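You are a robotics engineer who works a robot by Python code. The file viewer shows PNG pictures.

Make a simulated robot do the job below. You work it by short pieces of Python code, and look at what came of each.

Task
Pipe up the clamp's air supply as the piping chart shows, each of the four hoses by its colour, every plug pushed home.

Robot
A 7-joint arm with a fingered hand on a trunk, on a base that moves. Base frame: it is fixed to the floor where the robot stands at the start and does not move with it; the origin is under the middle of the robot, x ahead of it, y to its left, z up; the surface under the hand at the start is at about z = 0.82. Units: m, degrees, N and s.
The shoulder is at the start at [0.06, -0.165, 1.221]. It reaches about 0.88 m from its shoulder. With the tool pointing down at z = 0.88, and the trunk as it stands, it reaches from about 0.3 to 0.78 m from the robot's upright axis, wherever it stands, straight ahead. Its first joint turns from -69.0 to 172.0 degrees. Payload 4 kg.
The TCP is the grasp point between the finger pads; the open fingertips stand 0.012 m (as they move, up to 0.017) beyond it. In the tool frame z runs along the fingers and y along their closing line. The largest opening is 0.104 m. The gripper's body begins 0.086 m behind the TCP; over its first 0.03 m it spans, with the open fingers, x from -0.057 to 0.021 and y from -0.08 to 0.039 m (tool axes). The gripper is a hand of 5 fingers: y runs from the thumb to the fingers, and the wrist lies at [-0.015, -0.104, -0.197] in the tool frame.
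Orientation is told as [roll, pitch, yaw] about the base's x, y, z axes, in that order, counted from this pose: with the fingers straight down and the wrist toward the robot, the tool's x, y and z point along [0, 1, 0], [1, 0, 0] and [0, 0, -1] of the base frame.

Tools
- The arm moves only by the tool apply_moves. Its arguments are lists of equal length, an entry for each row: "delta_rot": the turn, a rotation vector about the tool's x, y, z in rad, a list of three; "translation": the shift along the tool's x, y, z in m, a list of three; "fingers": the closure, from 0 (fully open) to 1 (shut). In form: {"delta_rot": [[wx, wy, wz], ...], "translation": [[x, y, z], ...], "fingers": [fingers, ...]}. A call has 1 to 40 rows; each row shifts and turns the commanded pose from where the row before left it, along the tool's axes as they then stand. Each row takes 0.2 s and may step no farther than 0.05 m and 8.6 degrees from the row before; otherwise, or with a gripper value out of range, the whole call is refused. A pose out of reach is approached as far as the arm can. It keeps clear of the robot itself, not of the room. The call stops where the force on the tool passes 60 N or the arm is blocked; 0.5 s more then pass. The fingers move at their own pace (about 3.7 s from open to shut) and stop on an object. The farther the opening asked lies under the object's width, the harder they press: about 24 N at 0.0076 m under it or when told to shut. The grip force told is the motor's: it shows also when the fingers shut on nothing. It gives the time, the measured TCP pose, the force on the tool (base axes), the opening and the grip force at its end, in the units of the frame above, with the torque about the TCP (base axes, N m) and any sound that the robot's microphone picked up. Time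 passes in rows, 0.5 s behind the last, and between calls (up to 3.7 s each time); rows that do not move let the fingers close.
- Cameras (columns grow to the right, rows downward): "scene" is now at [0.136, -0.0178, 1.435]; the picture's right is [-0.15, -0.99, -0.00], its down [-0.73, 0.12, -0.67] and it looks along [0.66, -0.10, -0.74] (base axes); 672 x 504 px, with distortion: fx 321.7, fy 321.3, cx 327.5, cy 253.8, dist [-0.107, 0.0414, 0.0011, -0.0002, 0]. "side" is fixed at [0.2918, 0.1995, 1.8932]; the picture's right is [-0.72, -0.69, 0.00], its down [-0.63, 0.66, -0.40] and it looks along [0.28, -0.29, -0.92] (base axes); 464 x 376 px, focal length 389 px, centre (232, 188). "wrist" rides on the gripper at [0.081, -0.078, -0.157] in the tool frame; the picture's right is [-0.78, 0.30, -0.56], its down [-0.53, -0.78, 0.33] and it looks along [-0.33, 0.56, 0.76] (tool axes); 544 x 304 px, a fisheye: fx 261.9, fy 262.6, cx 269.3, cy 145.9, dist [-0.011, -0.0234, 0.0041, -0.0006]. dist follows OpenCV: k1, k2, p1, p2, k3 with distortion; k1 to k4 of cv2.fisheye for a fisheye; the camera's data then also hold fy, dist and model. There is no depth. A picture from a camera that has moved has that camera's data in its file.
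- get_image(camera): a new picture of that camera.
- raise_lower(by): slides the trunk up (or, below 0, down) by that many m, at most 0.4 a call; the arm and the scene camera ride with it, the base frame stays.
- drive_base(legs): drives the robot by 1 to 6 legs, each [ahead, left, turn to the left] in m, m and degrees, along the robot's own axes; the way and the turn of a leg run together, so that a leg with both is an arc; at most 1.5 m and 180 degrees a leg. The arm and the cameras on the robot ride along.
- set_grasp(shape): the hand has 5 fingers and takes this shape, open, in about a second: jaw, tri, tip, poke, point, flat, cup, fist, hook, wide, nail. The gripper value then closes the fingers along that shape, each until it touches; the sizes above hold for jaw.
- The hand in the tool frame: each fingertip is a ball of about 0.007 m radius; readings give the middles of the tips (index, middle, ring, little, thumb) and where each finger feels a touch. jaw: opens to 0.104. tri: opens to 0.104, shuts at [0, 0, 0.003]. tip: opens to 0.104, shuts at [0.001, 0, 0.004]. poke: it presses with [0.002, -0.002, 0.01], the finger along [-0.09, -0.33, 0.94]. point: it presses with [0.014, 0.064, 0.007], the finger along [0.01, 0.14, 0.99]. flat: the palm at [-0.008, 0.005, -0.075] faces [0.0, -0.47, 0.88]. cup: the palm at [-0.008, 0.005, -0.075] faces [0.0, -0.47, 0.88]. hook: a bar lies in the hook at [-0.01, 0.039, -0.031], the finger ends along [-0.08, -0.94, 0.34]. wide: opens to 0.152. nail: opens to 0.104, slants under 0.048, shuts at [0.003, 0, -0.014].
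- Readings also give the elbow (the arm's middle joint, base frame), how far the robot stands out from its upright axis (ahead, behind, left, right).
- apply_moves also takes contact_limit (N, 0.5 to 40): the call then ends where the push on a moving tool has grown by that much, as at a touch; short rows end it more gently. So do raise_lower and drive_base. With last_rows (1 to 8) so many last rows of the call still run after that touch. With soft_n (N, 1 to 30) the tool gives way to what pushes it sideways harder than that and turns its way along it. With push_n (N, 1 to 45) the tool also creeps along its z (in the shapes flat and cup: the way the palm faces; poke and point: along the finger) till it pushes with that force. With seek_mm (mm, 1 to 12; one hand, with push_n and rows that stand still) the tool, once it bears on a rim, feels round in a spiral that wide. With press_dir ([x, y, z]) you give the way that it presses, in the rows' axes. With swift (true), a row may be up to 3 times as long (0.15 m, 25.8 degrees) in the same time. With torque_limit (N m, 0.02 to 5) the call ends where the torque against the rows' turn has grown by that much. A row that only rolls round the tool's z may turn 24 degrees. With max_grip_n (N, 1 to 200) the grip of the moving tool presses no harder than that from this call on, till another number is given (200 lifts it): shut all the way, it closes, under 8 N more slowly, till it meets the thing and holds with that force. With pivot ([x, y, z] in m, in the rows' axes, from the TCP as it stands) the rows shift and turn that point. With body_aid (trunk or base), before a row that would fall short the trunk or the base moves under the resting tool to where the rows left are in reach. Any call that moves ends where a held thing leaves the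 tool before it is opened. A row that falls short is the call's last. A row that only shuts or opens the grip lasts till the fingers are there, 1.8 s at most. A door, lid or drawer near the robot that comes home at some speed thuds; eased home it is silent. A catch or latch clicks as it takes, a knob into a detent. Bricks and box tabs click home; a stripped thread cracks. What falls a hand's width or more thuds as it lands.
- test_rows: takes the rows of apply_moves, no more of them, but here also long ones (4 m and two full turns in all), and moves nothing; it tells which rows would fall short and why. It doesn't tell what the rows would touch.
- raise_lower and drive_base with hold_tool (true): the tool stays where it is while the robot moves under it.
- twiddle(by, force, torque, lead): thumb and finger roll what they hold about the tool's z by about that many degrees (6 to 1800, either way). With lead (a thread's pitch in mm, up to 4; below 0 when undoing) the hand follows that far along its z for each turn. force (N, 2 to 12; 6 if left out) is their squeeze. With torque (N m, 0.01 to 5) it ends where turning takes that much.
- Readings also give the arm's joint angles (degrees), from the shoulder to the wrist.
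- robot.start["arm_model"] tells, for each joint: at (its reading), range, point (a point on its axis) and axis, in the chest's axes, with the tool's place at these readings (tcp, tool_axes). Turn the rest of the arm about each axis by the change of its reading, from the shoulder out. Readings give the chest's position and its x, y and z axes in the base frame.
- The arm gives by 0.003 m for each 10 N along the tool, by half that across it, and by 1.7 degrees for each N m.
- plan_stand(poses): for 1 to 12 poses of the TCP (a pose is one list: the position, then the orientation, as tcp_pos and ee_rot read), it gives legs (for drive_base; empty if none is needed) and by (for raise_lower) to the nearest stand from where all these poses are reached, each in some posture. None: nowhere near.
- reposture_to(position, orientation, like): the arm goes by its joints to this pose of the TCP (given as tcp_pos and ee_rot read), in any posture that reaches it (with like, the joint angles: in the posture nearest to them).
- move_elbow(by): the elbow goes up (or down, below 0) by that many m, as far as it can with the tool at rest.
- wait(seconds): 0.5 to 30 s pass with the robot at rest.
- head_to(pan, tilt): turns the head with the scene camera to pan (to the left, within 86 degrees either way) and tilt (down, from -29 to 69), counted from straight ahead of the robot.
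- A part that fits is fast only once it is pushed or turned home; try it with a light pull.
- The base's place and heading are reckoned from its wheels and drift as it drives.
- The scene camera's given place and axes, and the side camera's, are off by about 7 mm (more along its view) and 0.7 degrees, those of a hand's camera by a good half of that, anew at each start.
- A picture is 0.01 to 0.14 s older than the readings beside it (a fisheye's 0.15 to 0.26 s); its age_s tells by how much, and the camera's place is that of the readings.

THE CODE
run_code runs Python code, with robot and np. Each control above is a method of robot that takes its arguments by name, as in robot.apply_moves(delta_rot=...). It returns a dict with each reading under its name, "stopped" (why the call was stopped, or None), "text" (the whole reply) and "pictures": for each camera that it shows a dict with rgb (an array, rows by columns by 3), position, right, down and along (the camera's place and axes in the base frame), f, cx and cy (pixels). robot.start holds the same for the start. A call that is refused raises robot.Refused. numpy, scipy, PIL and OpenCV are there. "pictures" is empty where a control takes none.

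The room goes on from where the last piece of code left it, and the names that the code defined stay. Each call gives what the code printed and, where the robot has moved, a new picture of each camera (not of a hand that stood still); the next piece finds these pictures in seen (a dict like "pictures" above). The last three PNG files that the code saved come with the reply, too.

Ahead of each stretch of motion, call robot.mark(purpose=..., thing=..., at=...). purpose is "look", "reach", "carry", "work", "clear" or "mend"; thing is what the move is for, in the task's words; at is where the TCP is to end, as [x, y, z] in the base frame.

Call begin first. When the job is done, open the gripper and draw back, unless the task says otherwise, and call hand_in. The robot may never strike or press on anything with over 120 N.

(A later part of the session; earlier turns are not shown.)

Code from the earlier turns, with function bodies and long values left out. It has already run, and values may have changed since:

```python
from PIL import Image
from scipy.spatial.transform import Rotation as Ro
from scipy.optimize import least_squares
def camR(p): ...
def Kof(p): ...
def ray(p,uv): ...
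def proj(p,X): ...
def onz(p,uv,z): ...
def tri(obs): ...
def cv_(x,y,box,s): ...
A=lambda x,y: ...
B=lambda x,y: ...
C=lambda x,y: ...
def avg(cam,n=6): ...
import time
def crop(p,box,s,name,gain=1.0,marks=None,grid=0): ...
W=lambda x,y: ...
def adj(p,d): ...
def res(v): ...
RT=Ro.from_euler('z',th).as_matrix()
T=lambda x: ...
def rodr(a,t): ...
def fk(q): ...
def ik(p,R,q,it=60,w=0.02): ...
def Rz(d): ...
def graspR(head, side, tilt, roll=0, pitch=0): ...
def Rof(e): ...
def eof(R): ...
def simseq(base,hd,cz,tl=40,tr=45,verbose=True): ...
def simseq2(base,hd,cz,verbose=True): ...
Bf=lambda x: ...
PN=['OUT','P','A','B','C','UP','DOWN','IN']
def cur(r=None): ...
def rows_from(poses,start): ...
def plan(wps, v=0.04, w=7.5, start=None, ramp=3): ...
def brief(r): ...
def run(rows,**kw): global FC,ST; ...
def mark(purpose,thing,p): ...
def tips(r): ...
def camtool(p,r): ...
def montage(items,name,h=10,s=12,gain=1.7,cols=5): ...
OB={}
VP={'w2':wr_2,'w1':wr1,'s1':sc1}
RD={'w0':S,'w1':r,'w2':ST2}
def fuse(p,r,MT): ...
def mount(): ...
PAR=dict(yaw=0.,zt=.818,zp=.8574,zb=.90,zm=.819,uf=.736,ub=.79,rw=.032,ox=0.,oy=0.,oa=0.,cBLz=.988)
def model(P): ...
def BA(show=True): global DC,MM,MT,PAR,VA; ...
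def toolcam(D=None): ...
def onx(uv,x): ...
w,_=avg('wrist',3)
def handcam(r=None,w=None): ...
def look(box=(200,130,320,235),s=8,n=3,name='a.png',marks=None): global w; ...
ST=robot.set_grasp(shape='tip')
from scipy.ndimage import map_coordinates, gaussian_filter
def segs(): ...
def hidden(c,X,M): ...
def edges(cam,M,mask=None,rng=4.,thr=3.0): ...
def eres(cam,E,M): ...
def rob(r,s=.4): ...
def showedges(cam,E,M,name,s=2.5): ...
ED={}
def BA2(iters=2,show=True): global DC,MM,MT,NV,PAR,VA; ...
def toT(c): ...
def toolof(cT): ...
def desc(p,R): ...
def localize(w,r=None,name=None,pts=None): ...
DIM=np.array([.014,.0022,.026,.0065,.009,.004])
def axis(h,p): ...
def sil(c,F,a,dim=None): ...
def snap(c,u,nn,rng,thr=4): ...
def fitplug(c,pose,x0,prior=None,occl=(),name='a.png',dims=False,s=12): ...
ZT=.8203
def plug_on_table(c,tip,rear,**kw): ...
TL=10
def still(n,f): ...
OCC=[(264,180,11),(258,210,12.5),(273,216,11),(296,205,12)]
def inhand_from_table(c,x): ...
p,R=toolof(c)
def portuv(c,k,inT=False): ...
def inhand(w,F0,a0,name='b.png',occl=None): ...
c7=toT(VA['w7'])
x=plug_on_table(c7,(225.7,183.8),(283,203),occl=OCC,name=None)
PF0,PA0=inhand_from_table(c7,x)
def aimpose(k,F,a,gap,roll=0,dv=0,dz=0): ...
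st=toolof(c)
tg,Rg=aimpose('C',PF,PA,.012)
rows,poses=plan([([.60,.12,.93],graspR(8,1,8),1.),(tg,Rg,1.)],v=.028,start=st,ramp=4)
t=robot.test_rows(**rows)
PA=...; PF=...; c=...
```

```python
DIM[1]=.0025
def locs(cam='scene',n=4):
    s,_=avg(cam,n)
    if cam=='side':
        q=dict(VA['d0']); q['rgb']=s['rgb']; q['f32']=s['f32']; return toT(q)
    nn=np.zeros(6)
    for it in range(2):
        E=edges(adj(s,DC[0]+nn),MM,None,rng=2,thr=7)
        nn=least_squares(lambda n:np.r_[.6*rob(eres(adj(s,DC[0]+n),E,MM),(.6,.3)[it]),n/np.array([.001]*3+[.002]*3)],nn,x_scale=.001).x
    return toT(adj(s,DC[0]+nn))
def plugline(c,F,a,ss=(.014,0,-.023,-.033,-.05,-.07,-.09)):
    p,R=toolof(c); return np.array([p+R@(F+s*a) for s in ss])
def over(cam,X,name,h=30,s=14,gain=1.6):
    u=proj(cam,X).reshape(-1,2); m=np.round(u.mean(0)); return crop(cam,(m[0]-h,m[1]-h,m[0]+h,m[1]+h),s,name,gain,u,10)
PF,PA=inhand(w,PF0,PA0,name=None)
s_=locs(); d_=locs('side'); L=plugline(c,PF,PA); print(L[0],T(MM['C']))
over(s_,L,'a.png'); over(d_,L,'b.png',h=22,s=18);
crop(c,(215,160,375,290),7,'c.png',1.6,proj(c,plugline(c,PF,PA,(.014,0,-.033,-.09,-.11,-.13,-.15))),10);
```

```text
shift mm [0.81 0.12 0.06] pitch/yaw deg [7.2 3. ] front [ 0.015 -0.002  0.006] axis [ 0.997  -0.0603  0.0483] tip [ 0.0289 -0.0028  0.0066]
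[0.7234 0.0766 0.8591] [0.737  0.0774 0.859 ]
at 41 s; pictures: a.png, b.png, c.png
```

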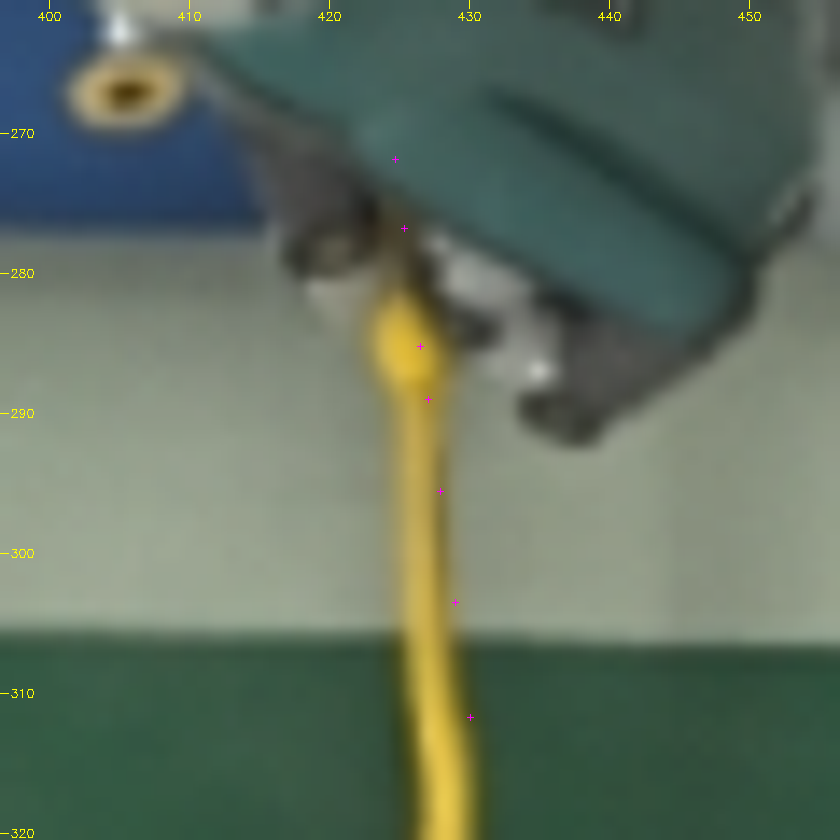

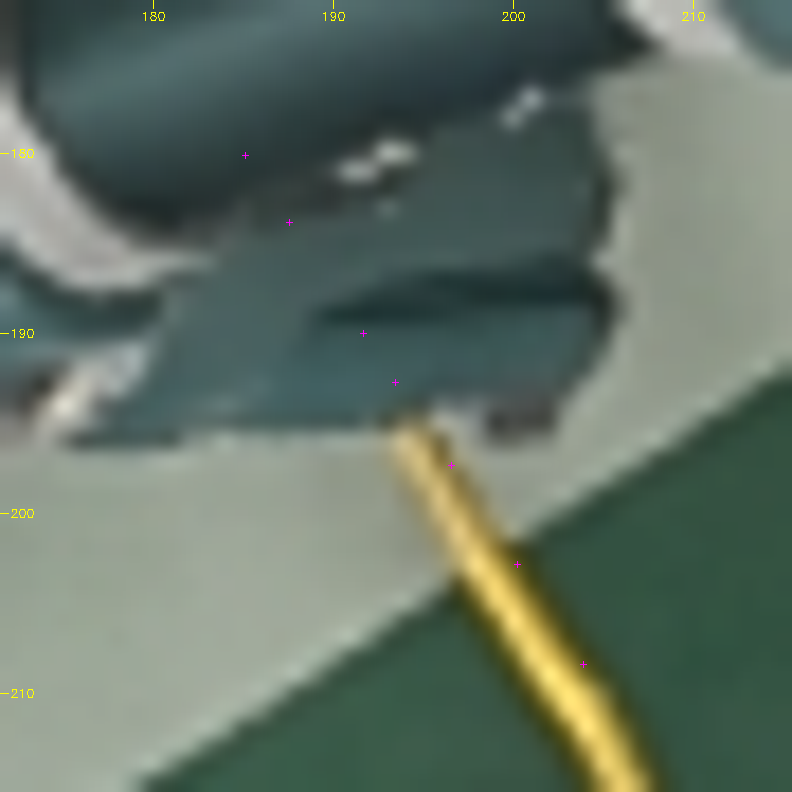

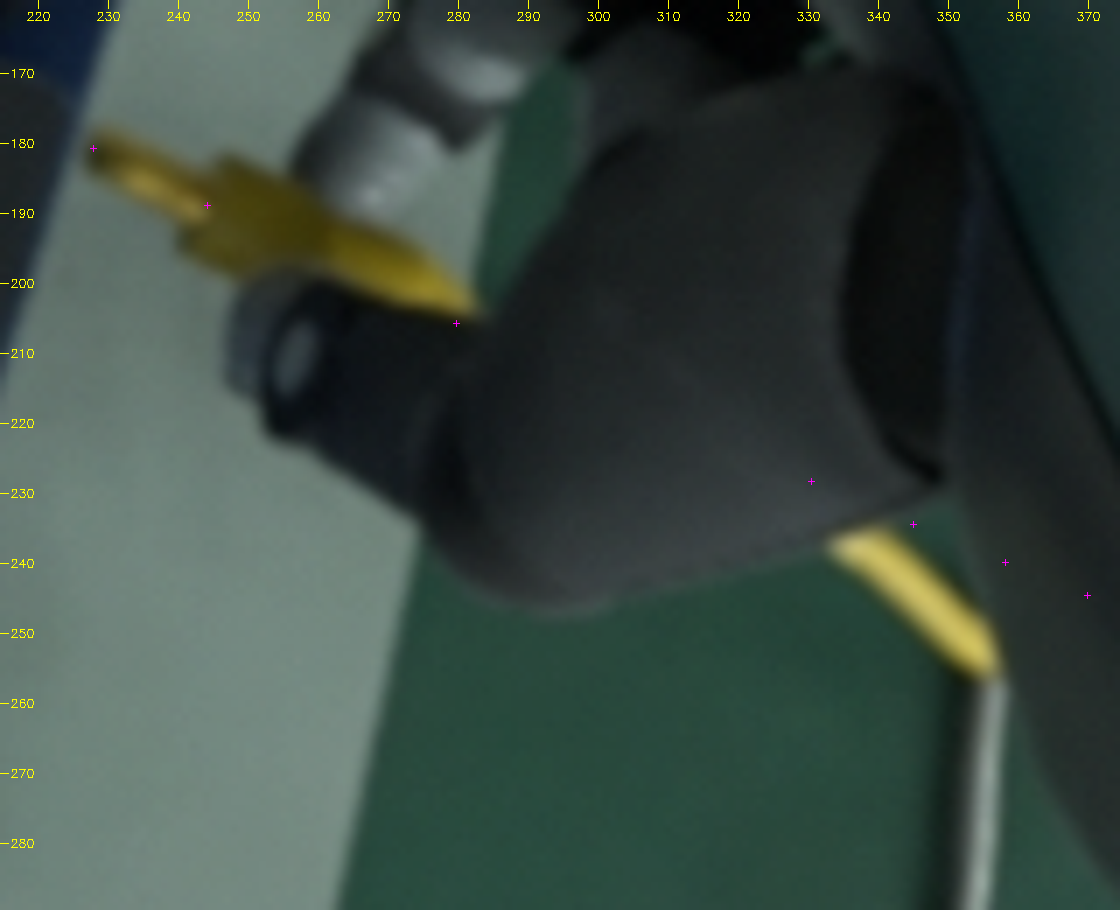

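```python
VP['w9']=w; RD['w9']=ST
st=toolof(c)
p1,Rg=aimpose('C',PF,PA,.004,dv=-.0005); p2,_=aimpose('C',PF,PA,-.013,dv=-.0005)
rows,_=plan([(p1,Rg,1.),(p2,Rg,1.)],v=.003,w=1.5,start=st,ramp=1)
mark('work','yellow hose, plug into valve C',p2)
run(rows,contact_limit=4)
look((190,130,320,240),7); c=localize(w); print('tip-port mm',(plugline(c,PF,PA)[0]-T(MM['C']))*1000)
s_=locs(); over(s_,plugline(c,PF,PA),'b.png');
```

```text
stopped: stopped in row 8: the force on the tool changed by as much as was asked; the commanded pose now lies on the row's line, as far along as the tool got | T [0.7082 0.0759 0.8653] head -3.7 pitch 2.9 roll 0.1 F [-1.5 -0.5 -0.9]
  clock: 42.6 | wrist_torque: [-0.02, 0.02, -0.05] | grip_width: 0.0081 | gripper_force: 22.5 | fingertips: [[0.0012, 0.0097, 0.0038], [-0.0085, -0.0025, -0.0594], [-0.0247, -0.0035, -0.0647], [-0.0376, -0.0046, -0.071], [0.0008, -0.0109, 0.0018]] | touch: [[0.0007, 0.0059, 0.004], -, -, -, [0.0009, -0.0057, 0.0038]] | joint angles: [93.5, 40.2, -123.9, 87.1, -105.4, 90.4, -24.2] | elbow: [0.4985, -0.1237, 1.2245] | joints allow a turn about the tool's z of: [210.0, -120.0] | chest position: [0.1727, 0.2456, 1.2231] | stopped in row 8: the force on the tool changed by as much as was asked; the commanded pose now lies on the row's line, as far along as the tool got
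seen pose [0.7075 0.0767 0.8641] head -3.9 pitch 2.9 roll -0.0 edges 125 inl 97 n [-0.4  0.5  0.3  0.1  2.   1.8]
tip-port mm [-0.1449  0.1051 -0.0744]
at 43 s; pictures: scene, wrist, side, a.png, b.png
```

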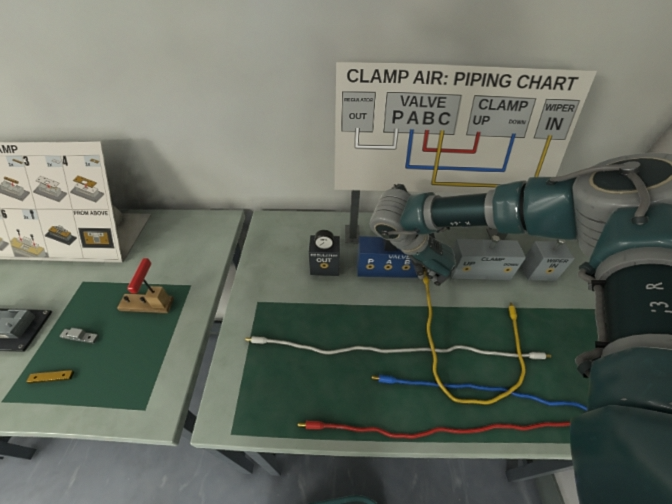

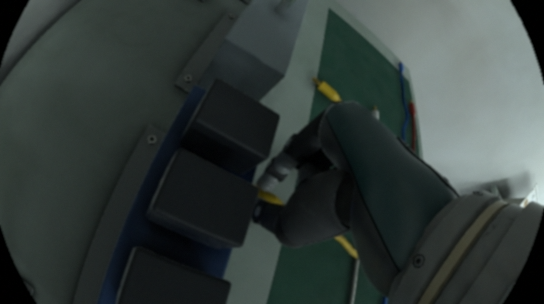

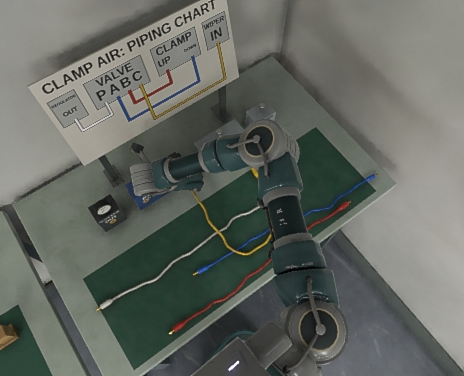

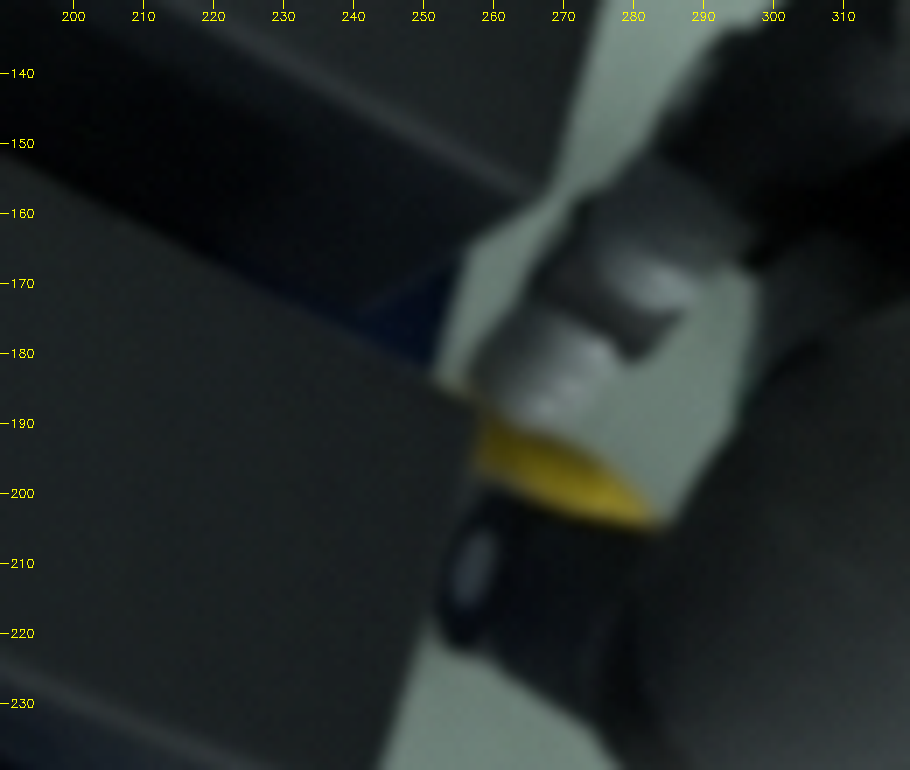

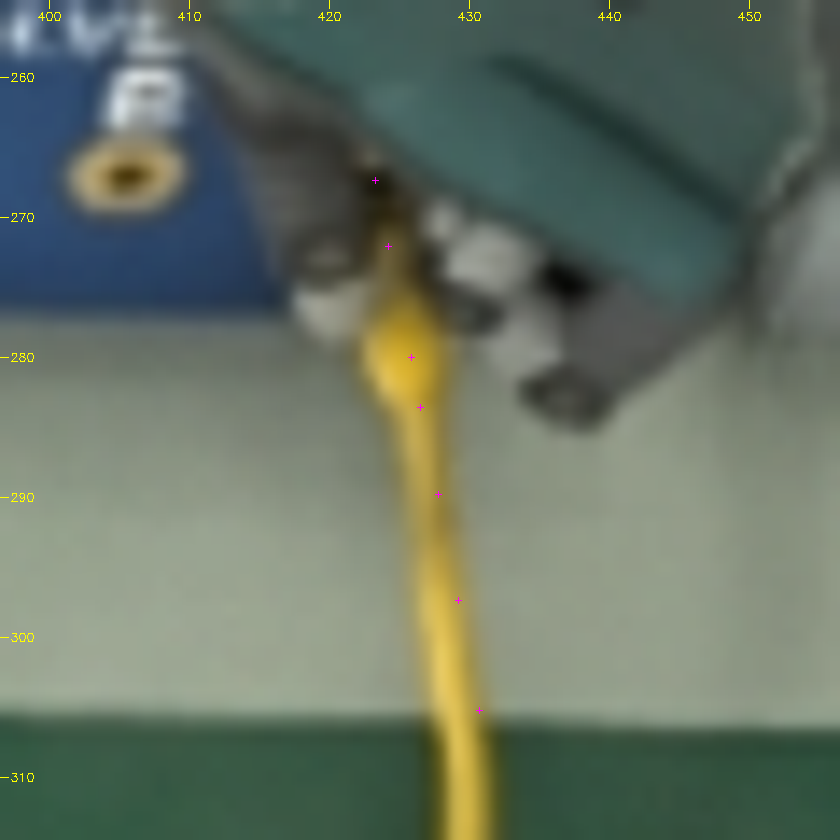

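```python
p,R=toolof(c); nrm=axis(np.degrees(PAR['yaw']),0)
run(still(3,1.),push_n=12,seek_mm=3,press_dir=[float(v) for v in R.T@nrm])
look((190,130,320,240),7); c=localize(w); print('tip-port mm',(plugline(c,PF,PA)[0]-T(MM['C']))*1000)
s_=locs(); over(s_,plugline(c,PF,PA),'b.png');
```

```text
stopped: stopped in row 3: the held thing left the tool; the commanded pose is now the measured one | T [0.7178 0.0788 0.8655] head -4.8 pitch 1.7 roll -0.3 F [-0.2  0.1 -0.8]
  clock: 56.8 | mean force: [-4.91, 0.72, 0.43] | wrist_torque: [0.02, -0.03, 0.02] | grip_width: 0.0002 | gripper_force: 16.5 | fingertips: [[0.0007, 0.0058, 0.0038], [-0.0081, -0.0041, -0.048], [-0.025, -0.0077, -0.0565], [-0.036, -0.0081, -0.0619], [-0.002, -0.0058, 0.0028]] | joint angles: [92.4, 38.6, -122.6, 83.1, -103.9, 91.5, -26.2] | elbow: [0.5041, -0.1135, 1.2201] | joints allow a turn about the tool's z of: [210.0, -120.0] | the tool went since the first touch: [0.0095, 0.0021, -0.0004] | chest position: [0.1731, 0.2448, 1.2231] | stopped in row 3: the held thing left the tool; the commanded pose is now the measured one
seen pose [0.7164 0.0797 0.8641] head -4.9 pitch 1.7 roll -0.3 edges 136 inl 99 n [-0.7  1.3  0.2  0.1  0.8  1.5]
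tip-port mm [ 8.6852  2.6205 -0.6558]
at 58 s; pictures: scene, wrist, side, a.png, b.png
```

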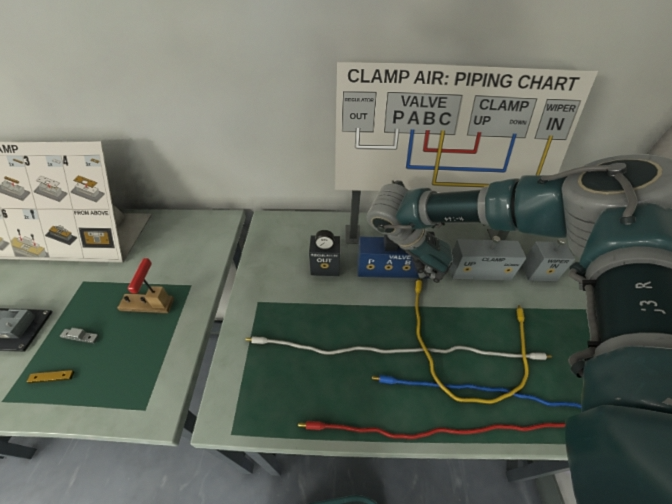

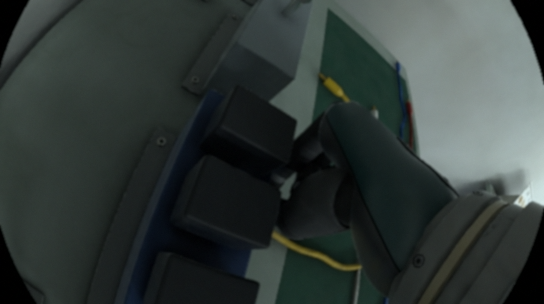

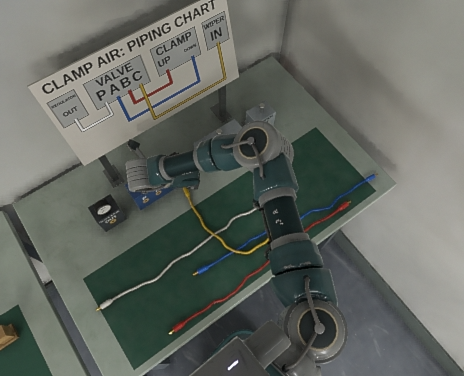

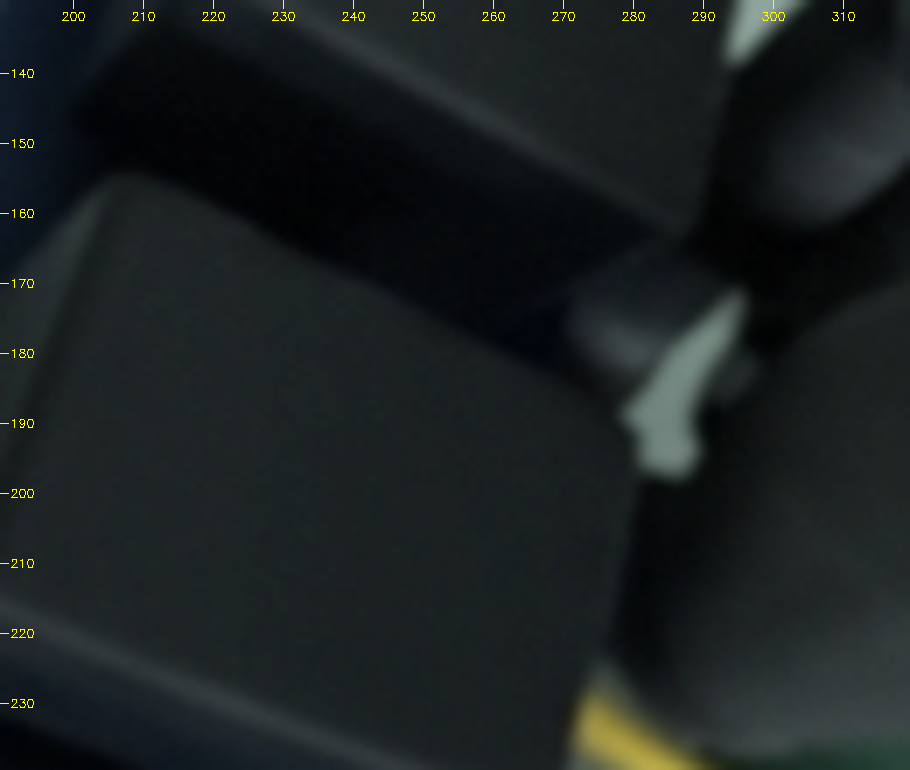

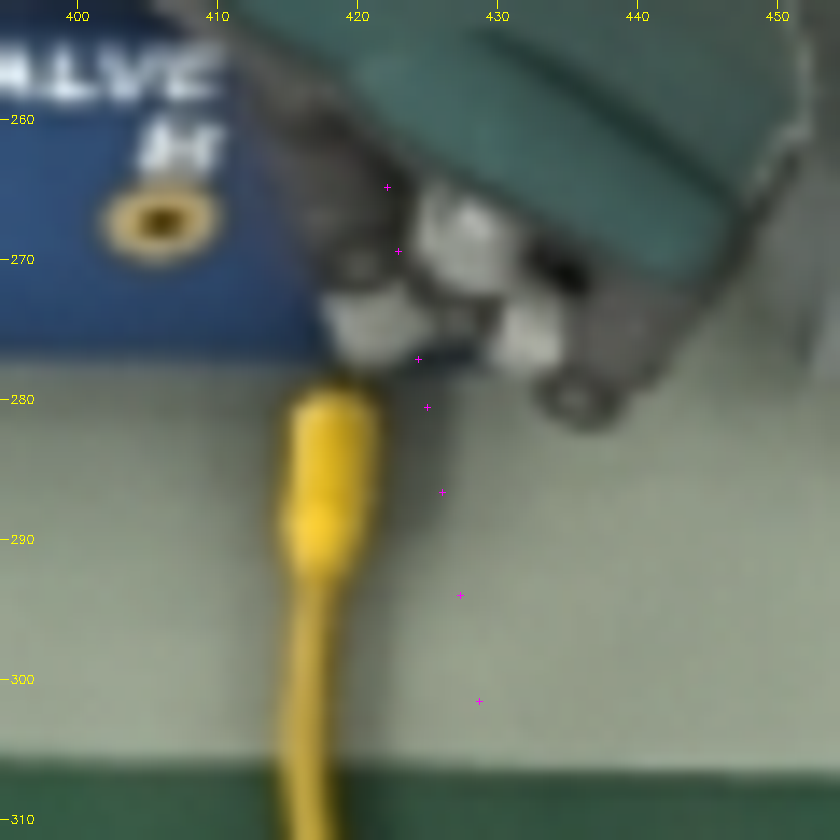

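```python
tiles=[]
for v in ('w7','w8','w9'):
    f=VP[v]['f32']; g=f[...,2]-.3*f[...,0]; sub=g[168:215,218:292]; lo,hi=np.percentile(sub,[1,90])
    q={'rgb':np.repeat(np.clip((g-lo)/(hi-lo)*230,0,255)[...,None],3,2).astype(np.uint8)}
    tiles.append(np.hstack([crop(q,(218,168,292,215),9,None,1,None,10),crop(VP[v],(218,168,292,215),9,None,1.7,None,10)]))
Image.fromarray(np.vstack(tiles)).save('a.png')
x=plug_on_table(s_,(418.8,276.3),(417,293),name='b.png',s=20,occl=[(420,274,4.5)])
```

```text
plug front u,v,head [  0.7205   0.0867 -12.2652]
at 58 s; pictures: a.png, b.png
```

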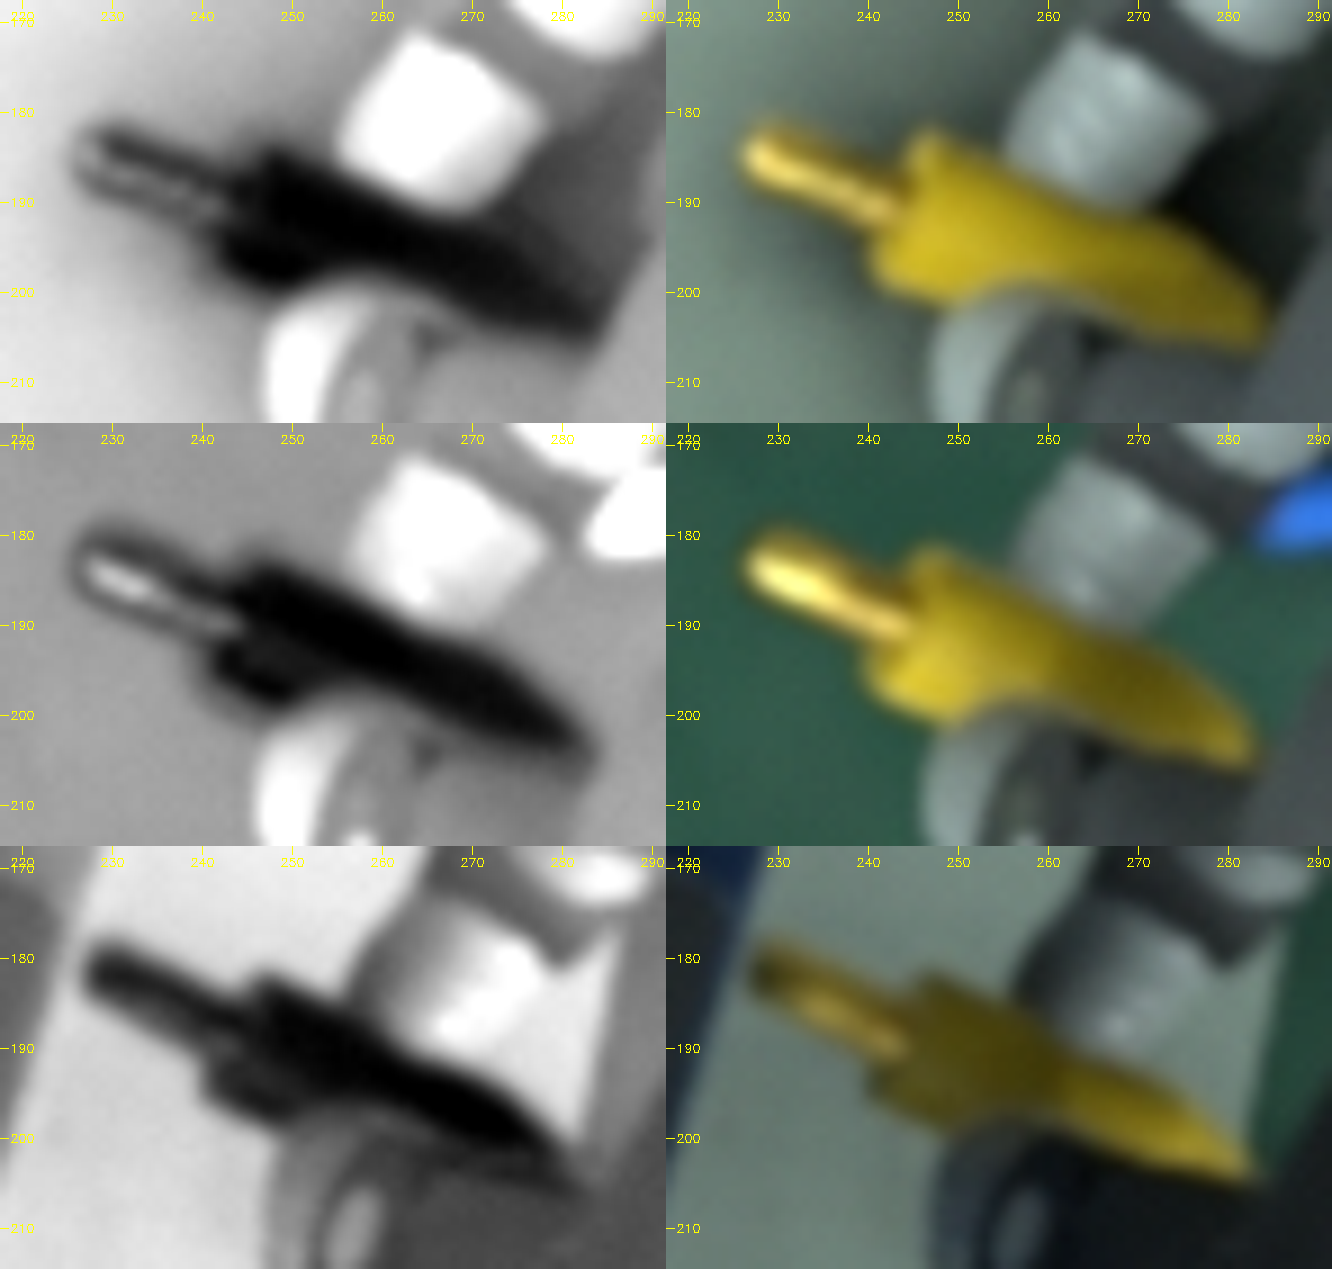

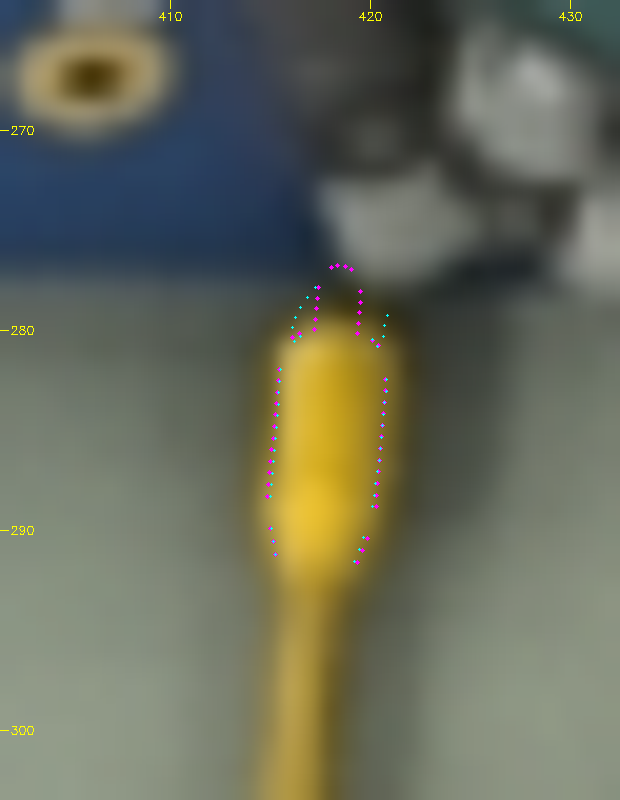

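```python
tc=toolcam(); G0=PF0-PA0*PF0[0]/PA0[0]; s0=PF0[0]/PA0[0]+.0115
for nm,rv in (('none',[0,0,0]),('pitch7',[0,.122,0]),('yaw7',[0,0,.122])): print(nm,proj(tc,G0+s0*Ro.from_rotvec(rv).apply(PA0)))
print('ax1mm',proj(tc,G0+(s0+.001)*PA0))
c9=localize(VP['w9'],RD['w9'])
s1T=toT(VA['s1'])
for a,b in (((249.5,100),(436,241.5)),((184,67),(432.8,230)),((236,142),(423.3,241.3)),((225.5,172.5),(416.5,241)),((208,233),(404.3,240.8))):
    print(tri([(c9,np.array(a)),(s1T,np.array(b))]))
```

```text
none [229.691  185.5926]
pitch7 [231.1149 184.4884]
yaw7 [230.9892 181.9815]
ax1mm [228.4484 185.1267]
seen pose [0.6938 0.0769 0.8629] head -5.8 pitch 5.6 roll -0.3 edges 108 inl 86 n [-0.6  0.8  0.1 -0.5  1.2  1.3]
(array([0.7452, 0.0645, 0.9353]), [array([ 0.2, -0.8]), array([-0.1,  0.1])])
(array([0.7814, 0.0646, 0.9351]), [array([ 0.1, -0.7]), array([-0.1,  0.1])])
(array([0.745 , 0.0916, 0.9361]), [array([-0.5,  1.8]), array([ 0.3, -0.2])])
(array([0.7452, 0.1065, 0.936 ]), [array([-0.5,  1.4]), array([ 0.3, -0.1])])
(array([0.745 , 0.1328, 0.9359]), [array([-1.1,  2.4]), array([ 0.5, -0. ])])
at 58 s; pictures: none, as the robot has not moved
```

```python
for k,v in dict(su0=.7447,su1=.782,sz=.936,sw=.0137,rho=.001,rhos=.002).items(): PAR.setdefault(k,v)
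_model0=model if 'model0' not in globals() else model0; model0=_model0
def model(P):
    M=model0(P); Rg=Rz(np.degrees(P['yaw'])); c=np.array([.73,.1,0])
    for n,k in zip('xyz','ABC'):
        for a,u in (('F',P['su0']),('B',P['su1'])):
            for b,v in (('L',P['v'+k]+P['sw']),('R',P['v'+k]-P['sw'])):
                for cc,z in (('B',P['zb']),('T',P['sz'])): M[n+a+b+cc]=RT@(Rg@(np.array([u,v,z])-c)+c)
    M['rho']=P['rho'];M['rhos']=P['rhos']
    return M
NRM=[{'F':Bf([-1,0,0]),'B':Bf([1,0,0])},{'L':Bf([0,1,0]),'R':Bf([0,-1,0])},{'T':np.array([0,0,1.]),'B':np.array([0,0,-1.])}]
def segs():
    L=[('m1','m2'),('m2','m3'),('m3','m4'),('m4','m1')]
    E=(('FLB','FLT'),('FRB','FRT'),('FLT','FRT'),('FLT','BLT'),('FRT','BRT'),('BLT','BRT'),('BLB','BLT'),('BRB','BRT'),('FLB','FRB'),('FLB','BLB'),('FRB','BRB'))
    for n in 'rvki': L+=[(n+a,n+b) for a,b in E]
    for n in 'xyz': L+=[(n+a,n+b) for a,b in E[:8]]
    return L
def hidden(c,X,M):
    c=T(c);X=T(X);h=np.zeros(len(X),bool); bx=[]
    for n in 'rvkixyz':
        a,b=T(M[n+'FRB']),T(M[n+'BLT']); bx.append((a+[.0012,.0007,-.001],b-[.0012,.0007,.0007]))
    a=T(M['OUT']); bx.append((a+[.01,-.021,.045],a+[.042,.021,.085]))
    d=X-c
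    for lo,hi in bx:
        t1=(lo-c)/d;t2=(hi-c)/d; tn=np.minimum(t1,t2).max(1); tf=np.maximum(t1,t2).min(1); h|=(tn<tf)&(tn<1)&(tf>0)
    return h
edges0=edges if 'edges0' not in globals() else edges0
def edges(cam,M,mask=None,rng=4.,thr=3.0):
    out=[]
    for e in edges0(cam,M,mask,rng,thr):
        a,b=e[:2]; off=np.zeros(3); wt=1.
        if a[0]!='m':
            ns=[NRM[i][a[i+1]] for i in range(3) if a[i+1]==b[i+1]]; X=M[a]+e[2]*(M[b]-M[a]); d=X-cam['position']; d/=np.linalg.norm(d)
            vis=[n@d<0 for n in ns]; n=np.cross(d,M[b]-M[a]); n/=np.linalg.norm(n); n*=np.sign(n@(ns[0]+ns[1]))
            if vis[0]==vis[1]: continue
            if min(abs(q@d) for q in ns)<.07: wt=.3
            if a[3]==b[3]=='B': wt=.5
            off=n*(1-n@(ns[0]+ns[1]))
        out.append(e+(off,wt))
    return out
def eres(cam,E,M):
    X=np.array([M[e[0]]+e[2]*(M[e[1]]-M[e[0]])+e[6]*M['rhos' if e[0][0] in 'xyz' else 'rho'] for e in E])
    return ((proj(cam,X)-np.array([e[3] for e in E]))*np.array([e[4] for e in E])).sum(1)*np.array([e[7] for e in E])
VP['wa']=w; RD['wa']=ST
for v in ('w3','w4'):
    pass
t0=time.time(); BA2(3); print(time.time()-t0)
showedges(VA['w9'],ED['w9'],MM,'c.png'); print(desc(*toolof(toT(VA['w9']))))
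def snap(c,u,nn,rng,thr=4):
    img=gaussian_filter(c['f32'] if 'f32' in c else c['rgb'].astype(float),(.5,.5,0)); ss=np.arange(-rng-1,rng+1.01,.25); out=np.full_like(u,np.nan)
    for j,(ui,n) in enumerate(zip(u,nn)):
        q=ui+ss[:,None]*n; pr=np.stack([map_coordinates(img[...,k],[q[:,1],q[:,0]],order=1) for k in range(3)],1)
        if j>=44 or j%22<5:
            f=pr[:,2]+.5*pr[:,1]-.85*pr[:,0]; g=(f[4:]-f[:-4])
        else:
            f=pr@CW[COL]; g=f[4:]-f[:-4]
            if COL=='w': g=np.abs(g)
        sg=ss[2:-2]; i=g.argmax()
        if g[i]<thr*.6 or i<2 or i>len(g)-3: continue
        wv=np.clip(g-.6*g[i],0,None)*(np.abs(sg-sg[i])<1.8); out[j]=ui+n*(wv@sg/wv.sum())
    return out
CW={'y':np.array([-.7,.3,1.]),'b':np.array([.6,.8,-1.]),'r':np.array([-.7,1.,.5]),'w':np.array([.6,-.1,.5])}; COL='y'
def inhand(w,F0,a0,name='b.png',occl=None,sp=.025):
    tc=toolcam(); tc['rgb']=w['rgb']; tc['f32']=w['f32']
    s0=F0[0]/a0[0]; G0=F0-a0*s0
    def pose(x):
        a=Ro.from_rotvec([0,x[3],x[4]]).apply(a0); return G0+[0,x[1],x[2]]+(s0+x[0])*a,a
    x=fitplug(tc,pose,[0,0,0,0,-.6*a0[1]],prior=lambda x:x/np.array([.0004,.0004,.0003,sp,.1]),occl=OCC if occl is None else occl,name=name)
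    F,a=pose(x); print('shift mm',(x[:3]*1000).round(2),'pitch/yaw deg',np.degrees(x[3:]).round(1),'front',F,'axis',a,'tip',F+DIM[0]*a); return F,a
c7=toT(VA['w7']); x=plug_on_table(c7,(225.7,183.8),(283,203),occl=OCC,name='a.png',dims=True); PF0,PA0=inhand_from_table(c7,x)
inhand(VP['w8'],PF0,PA0,name=None); inhand(VP['w9'],PF0,PA0);
```

```text
cost 164.0759712961427 3322
{'yaw': (-0.0039, 1.8), 'zt': (0.8206, 0.7), 'zp': (0.859, 0.7), 'zb': (0.9036, 0.7), 'zm': (0.8196, 0.7), 'uf': (0.7365, 0.5), 'ub': (0.7904, 0.5), 'rw': (0.0342, 0.1), 'ox': (0.0051, 1.2), 'oy': (0.0025, 1.4), 'oa': (0.0, 1.7), 'cBLz': (0.9895, 1.0), 'vOUT': (0.3097, 0.5), 'vP': (0.2027, 0.5), 'vA': (0.1606, 0.5), 'vB': (0.1187, 0.5), 'vC': (0.0768, 0.5), 'vUP': (-0.0253, 0.6), 'vDOWN': (-0.1253, 0.7), 'vIN': (-0.2302, 0.8), 'yLu': (0.7068, 0.7), 'yLv': (0.3439, 0.7), 'yRu': (0.7064, 1.1), 'yRv': (-0.287, 1.3), 'wLu': (0.5586, 0.7), 'wLv': (0.4673, 0.7), 'wRu': (0.5351, 0.9), 'wRv': (-0.1653, 1.1), 'bLu': (0.4873, 0.8), 'bLv': (0.2086, 0.7), 'bRu': (0.415, 1.5), 'bRv': (-0.4202, 1.8), 'rLu': (0.3977, 0.8), 'rLv': (0.3424, 0.8), 'rRu': (0.397, 0.9), 'rRv': (-0.2917, 1.2), 'mu0': (0.3763, 0.6), 'mu1': (0.6556, 0.5), 'mv0': (-0.3795, 1.1), 'mv1': (0.4591, 0.6), 'cBLu': (0.8563, 1.3), 'cBLv': (0.2905, 0.7), 'vw': (0.0262, 0.2), 'kw': (0.0245, 0.3), 'iw': (0.0367, 0.3), 'su0': (0.7436, 0.5), 'su1': (0.7825, 0.6), 'sz': (0.9341, 0.7), 'sw': (0.0139, 0.3), 'rho': (-0.0, 0.4), 'rhos': (0.0016, 0.9)}
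[[ 0.0014  0.0015 -0.0008 -0.0055 -0.0042  0.0009]
 [ 0.0006 -0.0006 -0.0028  0.0002  0.0039 -0.0024]
 [ 0.0016 -0.0016 -0.0045 -0.0028  0.0039  0.0044]]
{'w2': array([-0.4, -0.7,  0.3,  0.2, -0.2, -1.4]), 'w1': array([ 0.4,  0.1, -0.4,  0.5, -0.5, -0.6]), 's1': array([0.2, 0.1, 0.1, 0.1, 0.4, 0.1]), 's0': array([-0.2, -0. , -0.1, -0.6, -0.8,  0. ]), 'd0': array([ 0. , -0. , -0. ,  0. ,  0.3, -0.2]), 'w0': array([ 0.3, -0.1, -0.1,  0.7, -1.4,  1.6]), 'w3': array([ 0.4,  1. , -0.2, -1.1,  0.6, -0.7]), 'w4': array([-0.2, -0.5, -0.6, -0.4, -0.3,  0.7]), 'w5': array([ 0.2, -0.1, -0.2, -0.6,  0.5,  0.5]), 'w6': array([ 0.1, -0.1, -0.8, -0. , -0.1, -0.3]), 'w7': array([ 0.1,  0.1,  0.7, -0.2,  0.1, -1.2]), 'w8': array([ 0.4, -0.3,  1. , -0.3,  1.4, -0.9]), 'w9': array([-0.4,  0.4,  0.1, -0.3,  1. ,  1.8]), 'wa': array([-0.3,  0.6, -0.1, -0. ,  0.1,  1.7])}
82.25988864898682
[0.694  0.0764 0.8632] head -5.8 pitch 5.6 roll -0.3
plug front u,v,head [ 0.6896  0.3279 97.2487  0.0152  0.0031  0.0191  0.006 ]
in hand: front [ 0.0132 -0.0031  0.0074] axis [ 0.9785 -0.1125  0.1728] at x=0 [ 0.     -0.0015  0.005 ]
shift mm [0.77 0.03 0.12] pitch/yaw deg [-0.2  5.7] front [ 0.0141 -0.0017  0.0077] axis [ 0.9842 -0.0154  0.1767] tip [ 0.0278 -0.0019  0.0101]
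shift mm [ 0.74 -0.13  0.2 ] pitch/yaw deg [0.4 6.9] front [ 0.0141 -0.0016  0.0076] axis [0.9861 0.0066 0.1658] tip [ 0.0279 -0.0015  0.0099]
at 58 s; pictures: c.png, a.png, b.png
```

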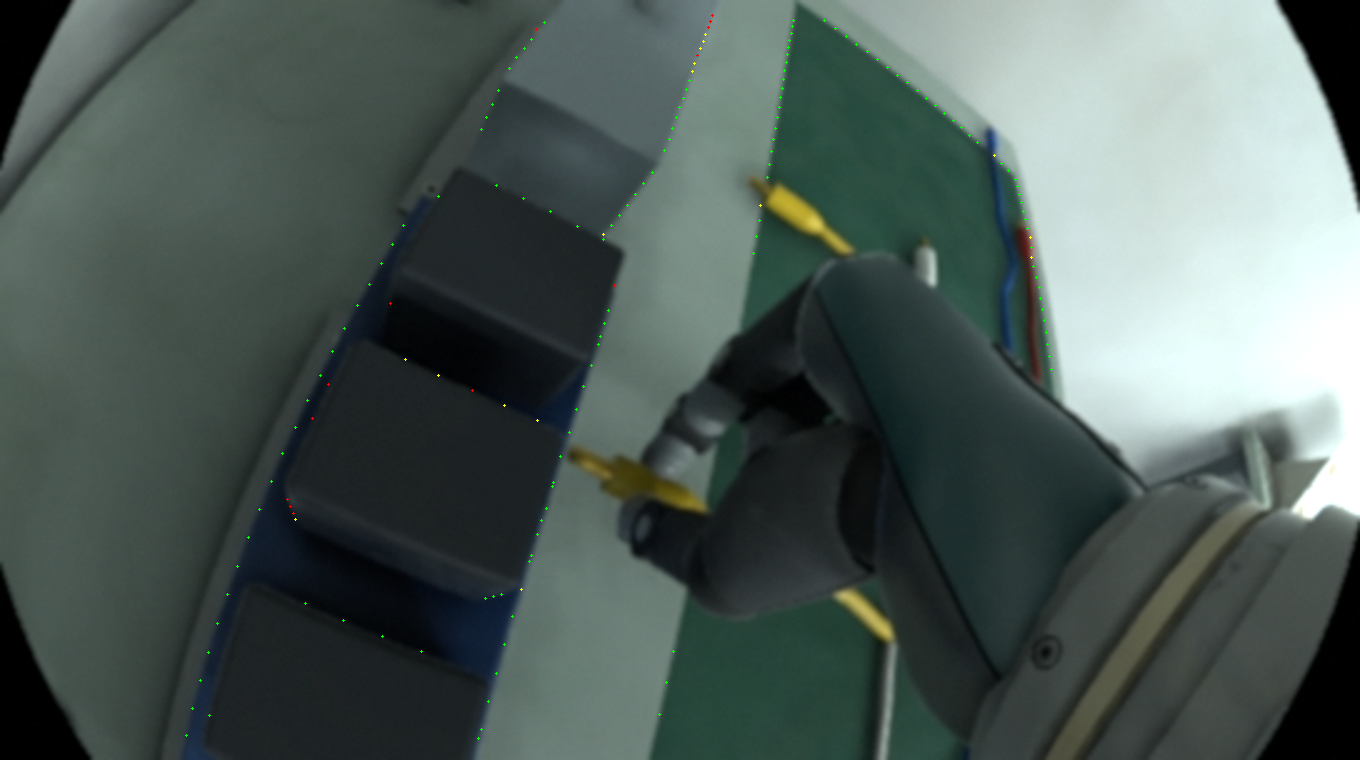

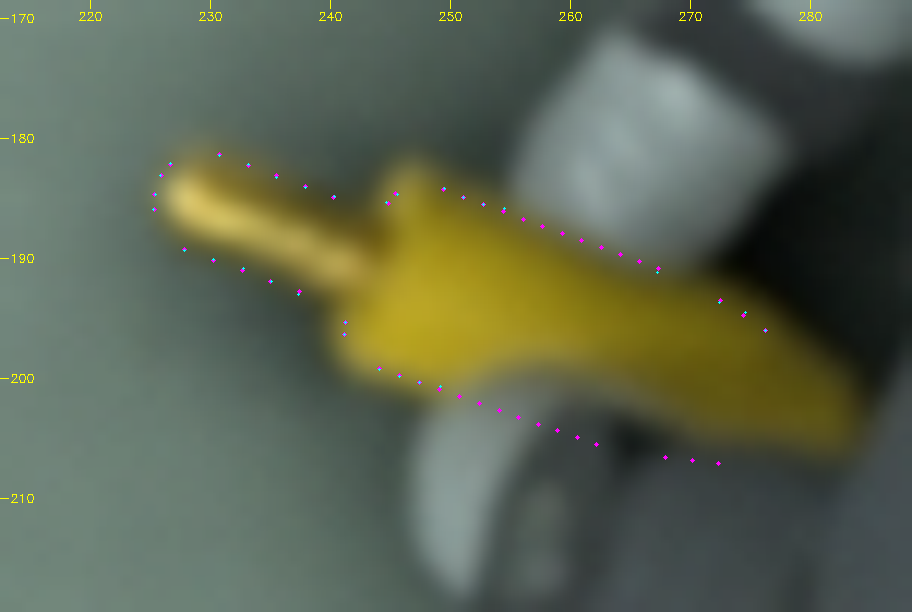

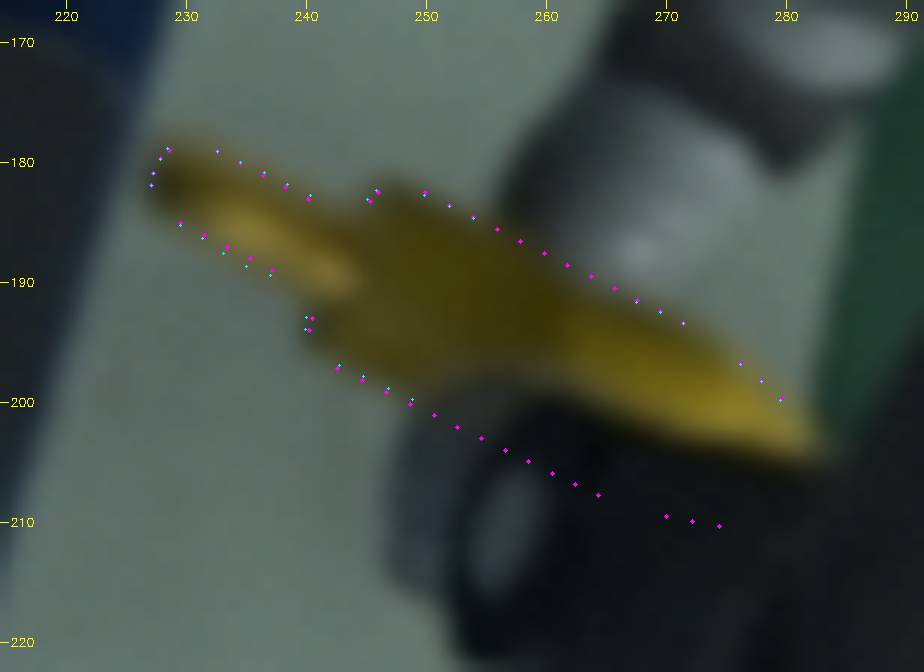

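```python
ZT=.8205; TL=8
s_=locs(); x=plug_on_table(s_,(418.8,276.3),(417,293),name='b.png',s=20,occl=[(420,274,4.5)])
def grasppose(x,back=.0145,tl=None,z=.8325):
    tl=TL if tl is None else tl
    R=graspR(x[2],1,tl); p=np.array([x[0],x[1],0])-back*axis(x[2],0)-R@[0,-.0012,.0048]; p[2]=z
    return p,R
c=localize(w); st=toolof(c)
pg,Rg=grasppose(x); print(pg)
mark('mend','yellow hose, fallen plug',pg)
rows,_=plan([(pg+[0,0,.022],Rg,.78),(pg+[0,0,.002],Rg,.78)],v=.007,w=3,start=st,ramp=2); rows['fingers']=[.78]*len(rows['fingers'])
run(rows,contact_limit=6)
look(); c=localize(w); s_=locs(); over(s_,[pg],'c.png');
```

```text
plug front u,v,head [  0.7153   0.0867 -12.8005]
seen pose [0.7167 0.0793 0.8647] head -4.9 pitch 1.7 roll -0.3 edges 122 inl 100 n [-0.3  0.6 -0.1 -0.   0.1  1.7]
[0.7002 0.0889 0.8325]
stopped: None | T [0.7011 0.0887 0.8348] head -12.5 pitch 7.9 roll -0.1 F [ 0.3 -0.5  0.6]
  clock: 60.0 | wrist_torque: [-0.01, 0.03, 0.0] | grip_width: 0.0223 | gripper_force: 0.0 | fingertips: [[0.0001, 0.019, 0.0034], [-0.0081, -0.0042, -0.0476], [-0.0237, -0.0066, -0.0562], [-0.036, -0.0081, -0.0619], [0.0, -0.0198, 0.0038]] | joint angles: [88.5, 37.4, -122.6, 85.2, -106.0, 90.6, -11.2] | elbow: [0.5075, -0.1089, 1.2046] | joints allow a turn about the tool's z of: [200.0, -140.0] | chest position: [0.1729, 0.245, 1.2231]
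seen pose [0.7001 0.088  0.8342] head -12.7 pitch 7.9 roll -0.2 edges 125 inl 88 n [ 0.1 -0.1  0.4 -0.3  0.1  1.7]
at 60 s; pictures: scene, wrist, side, b.png, a.png, c.png
```

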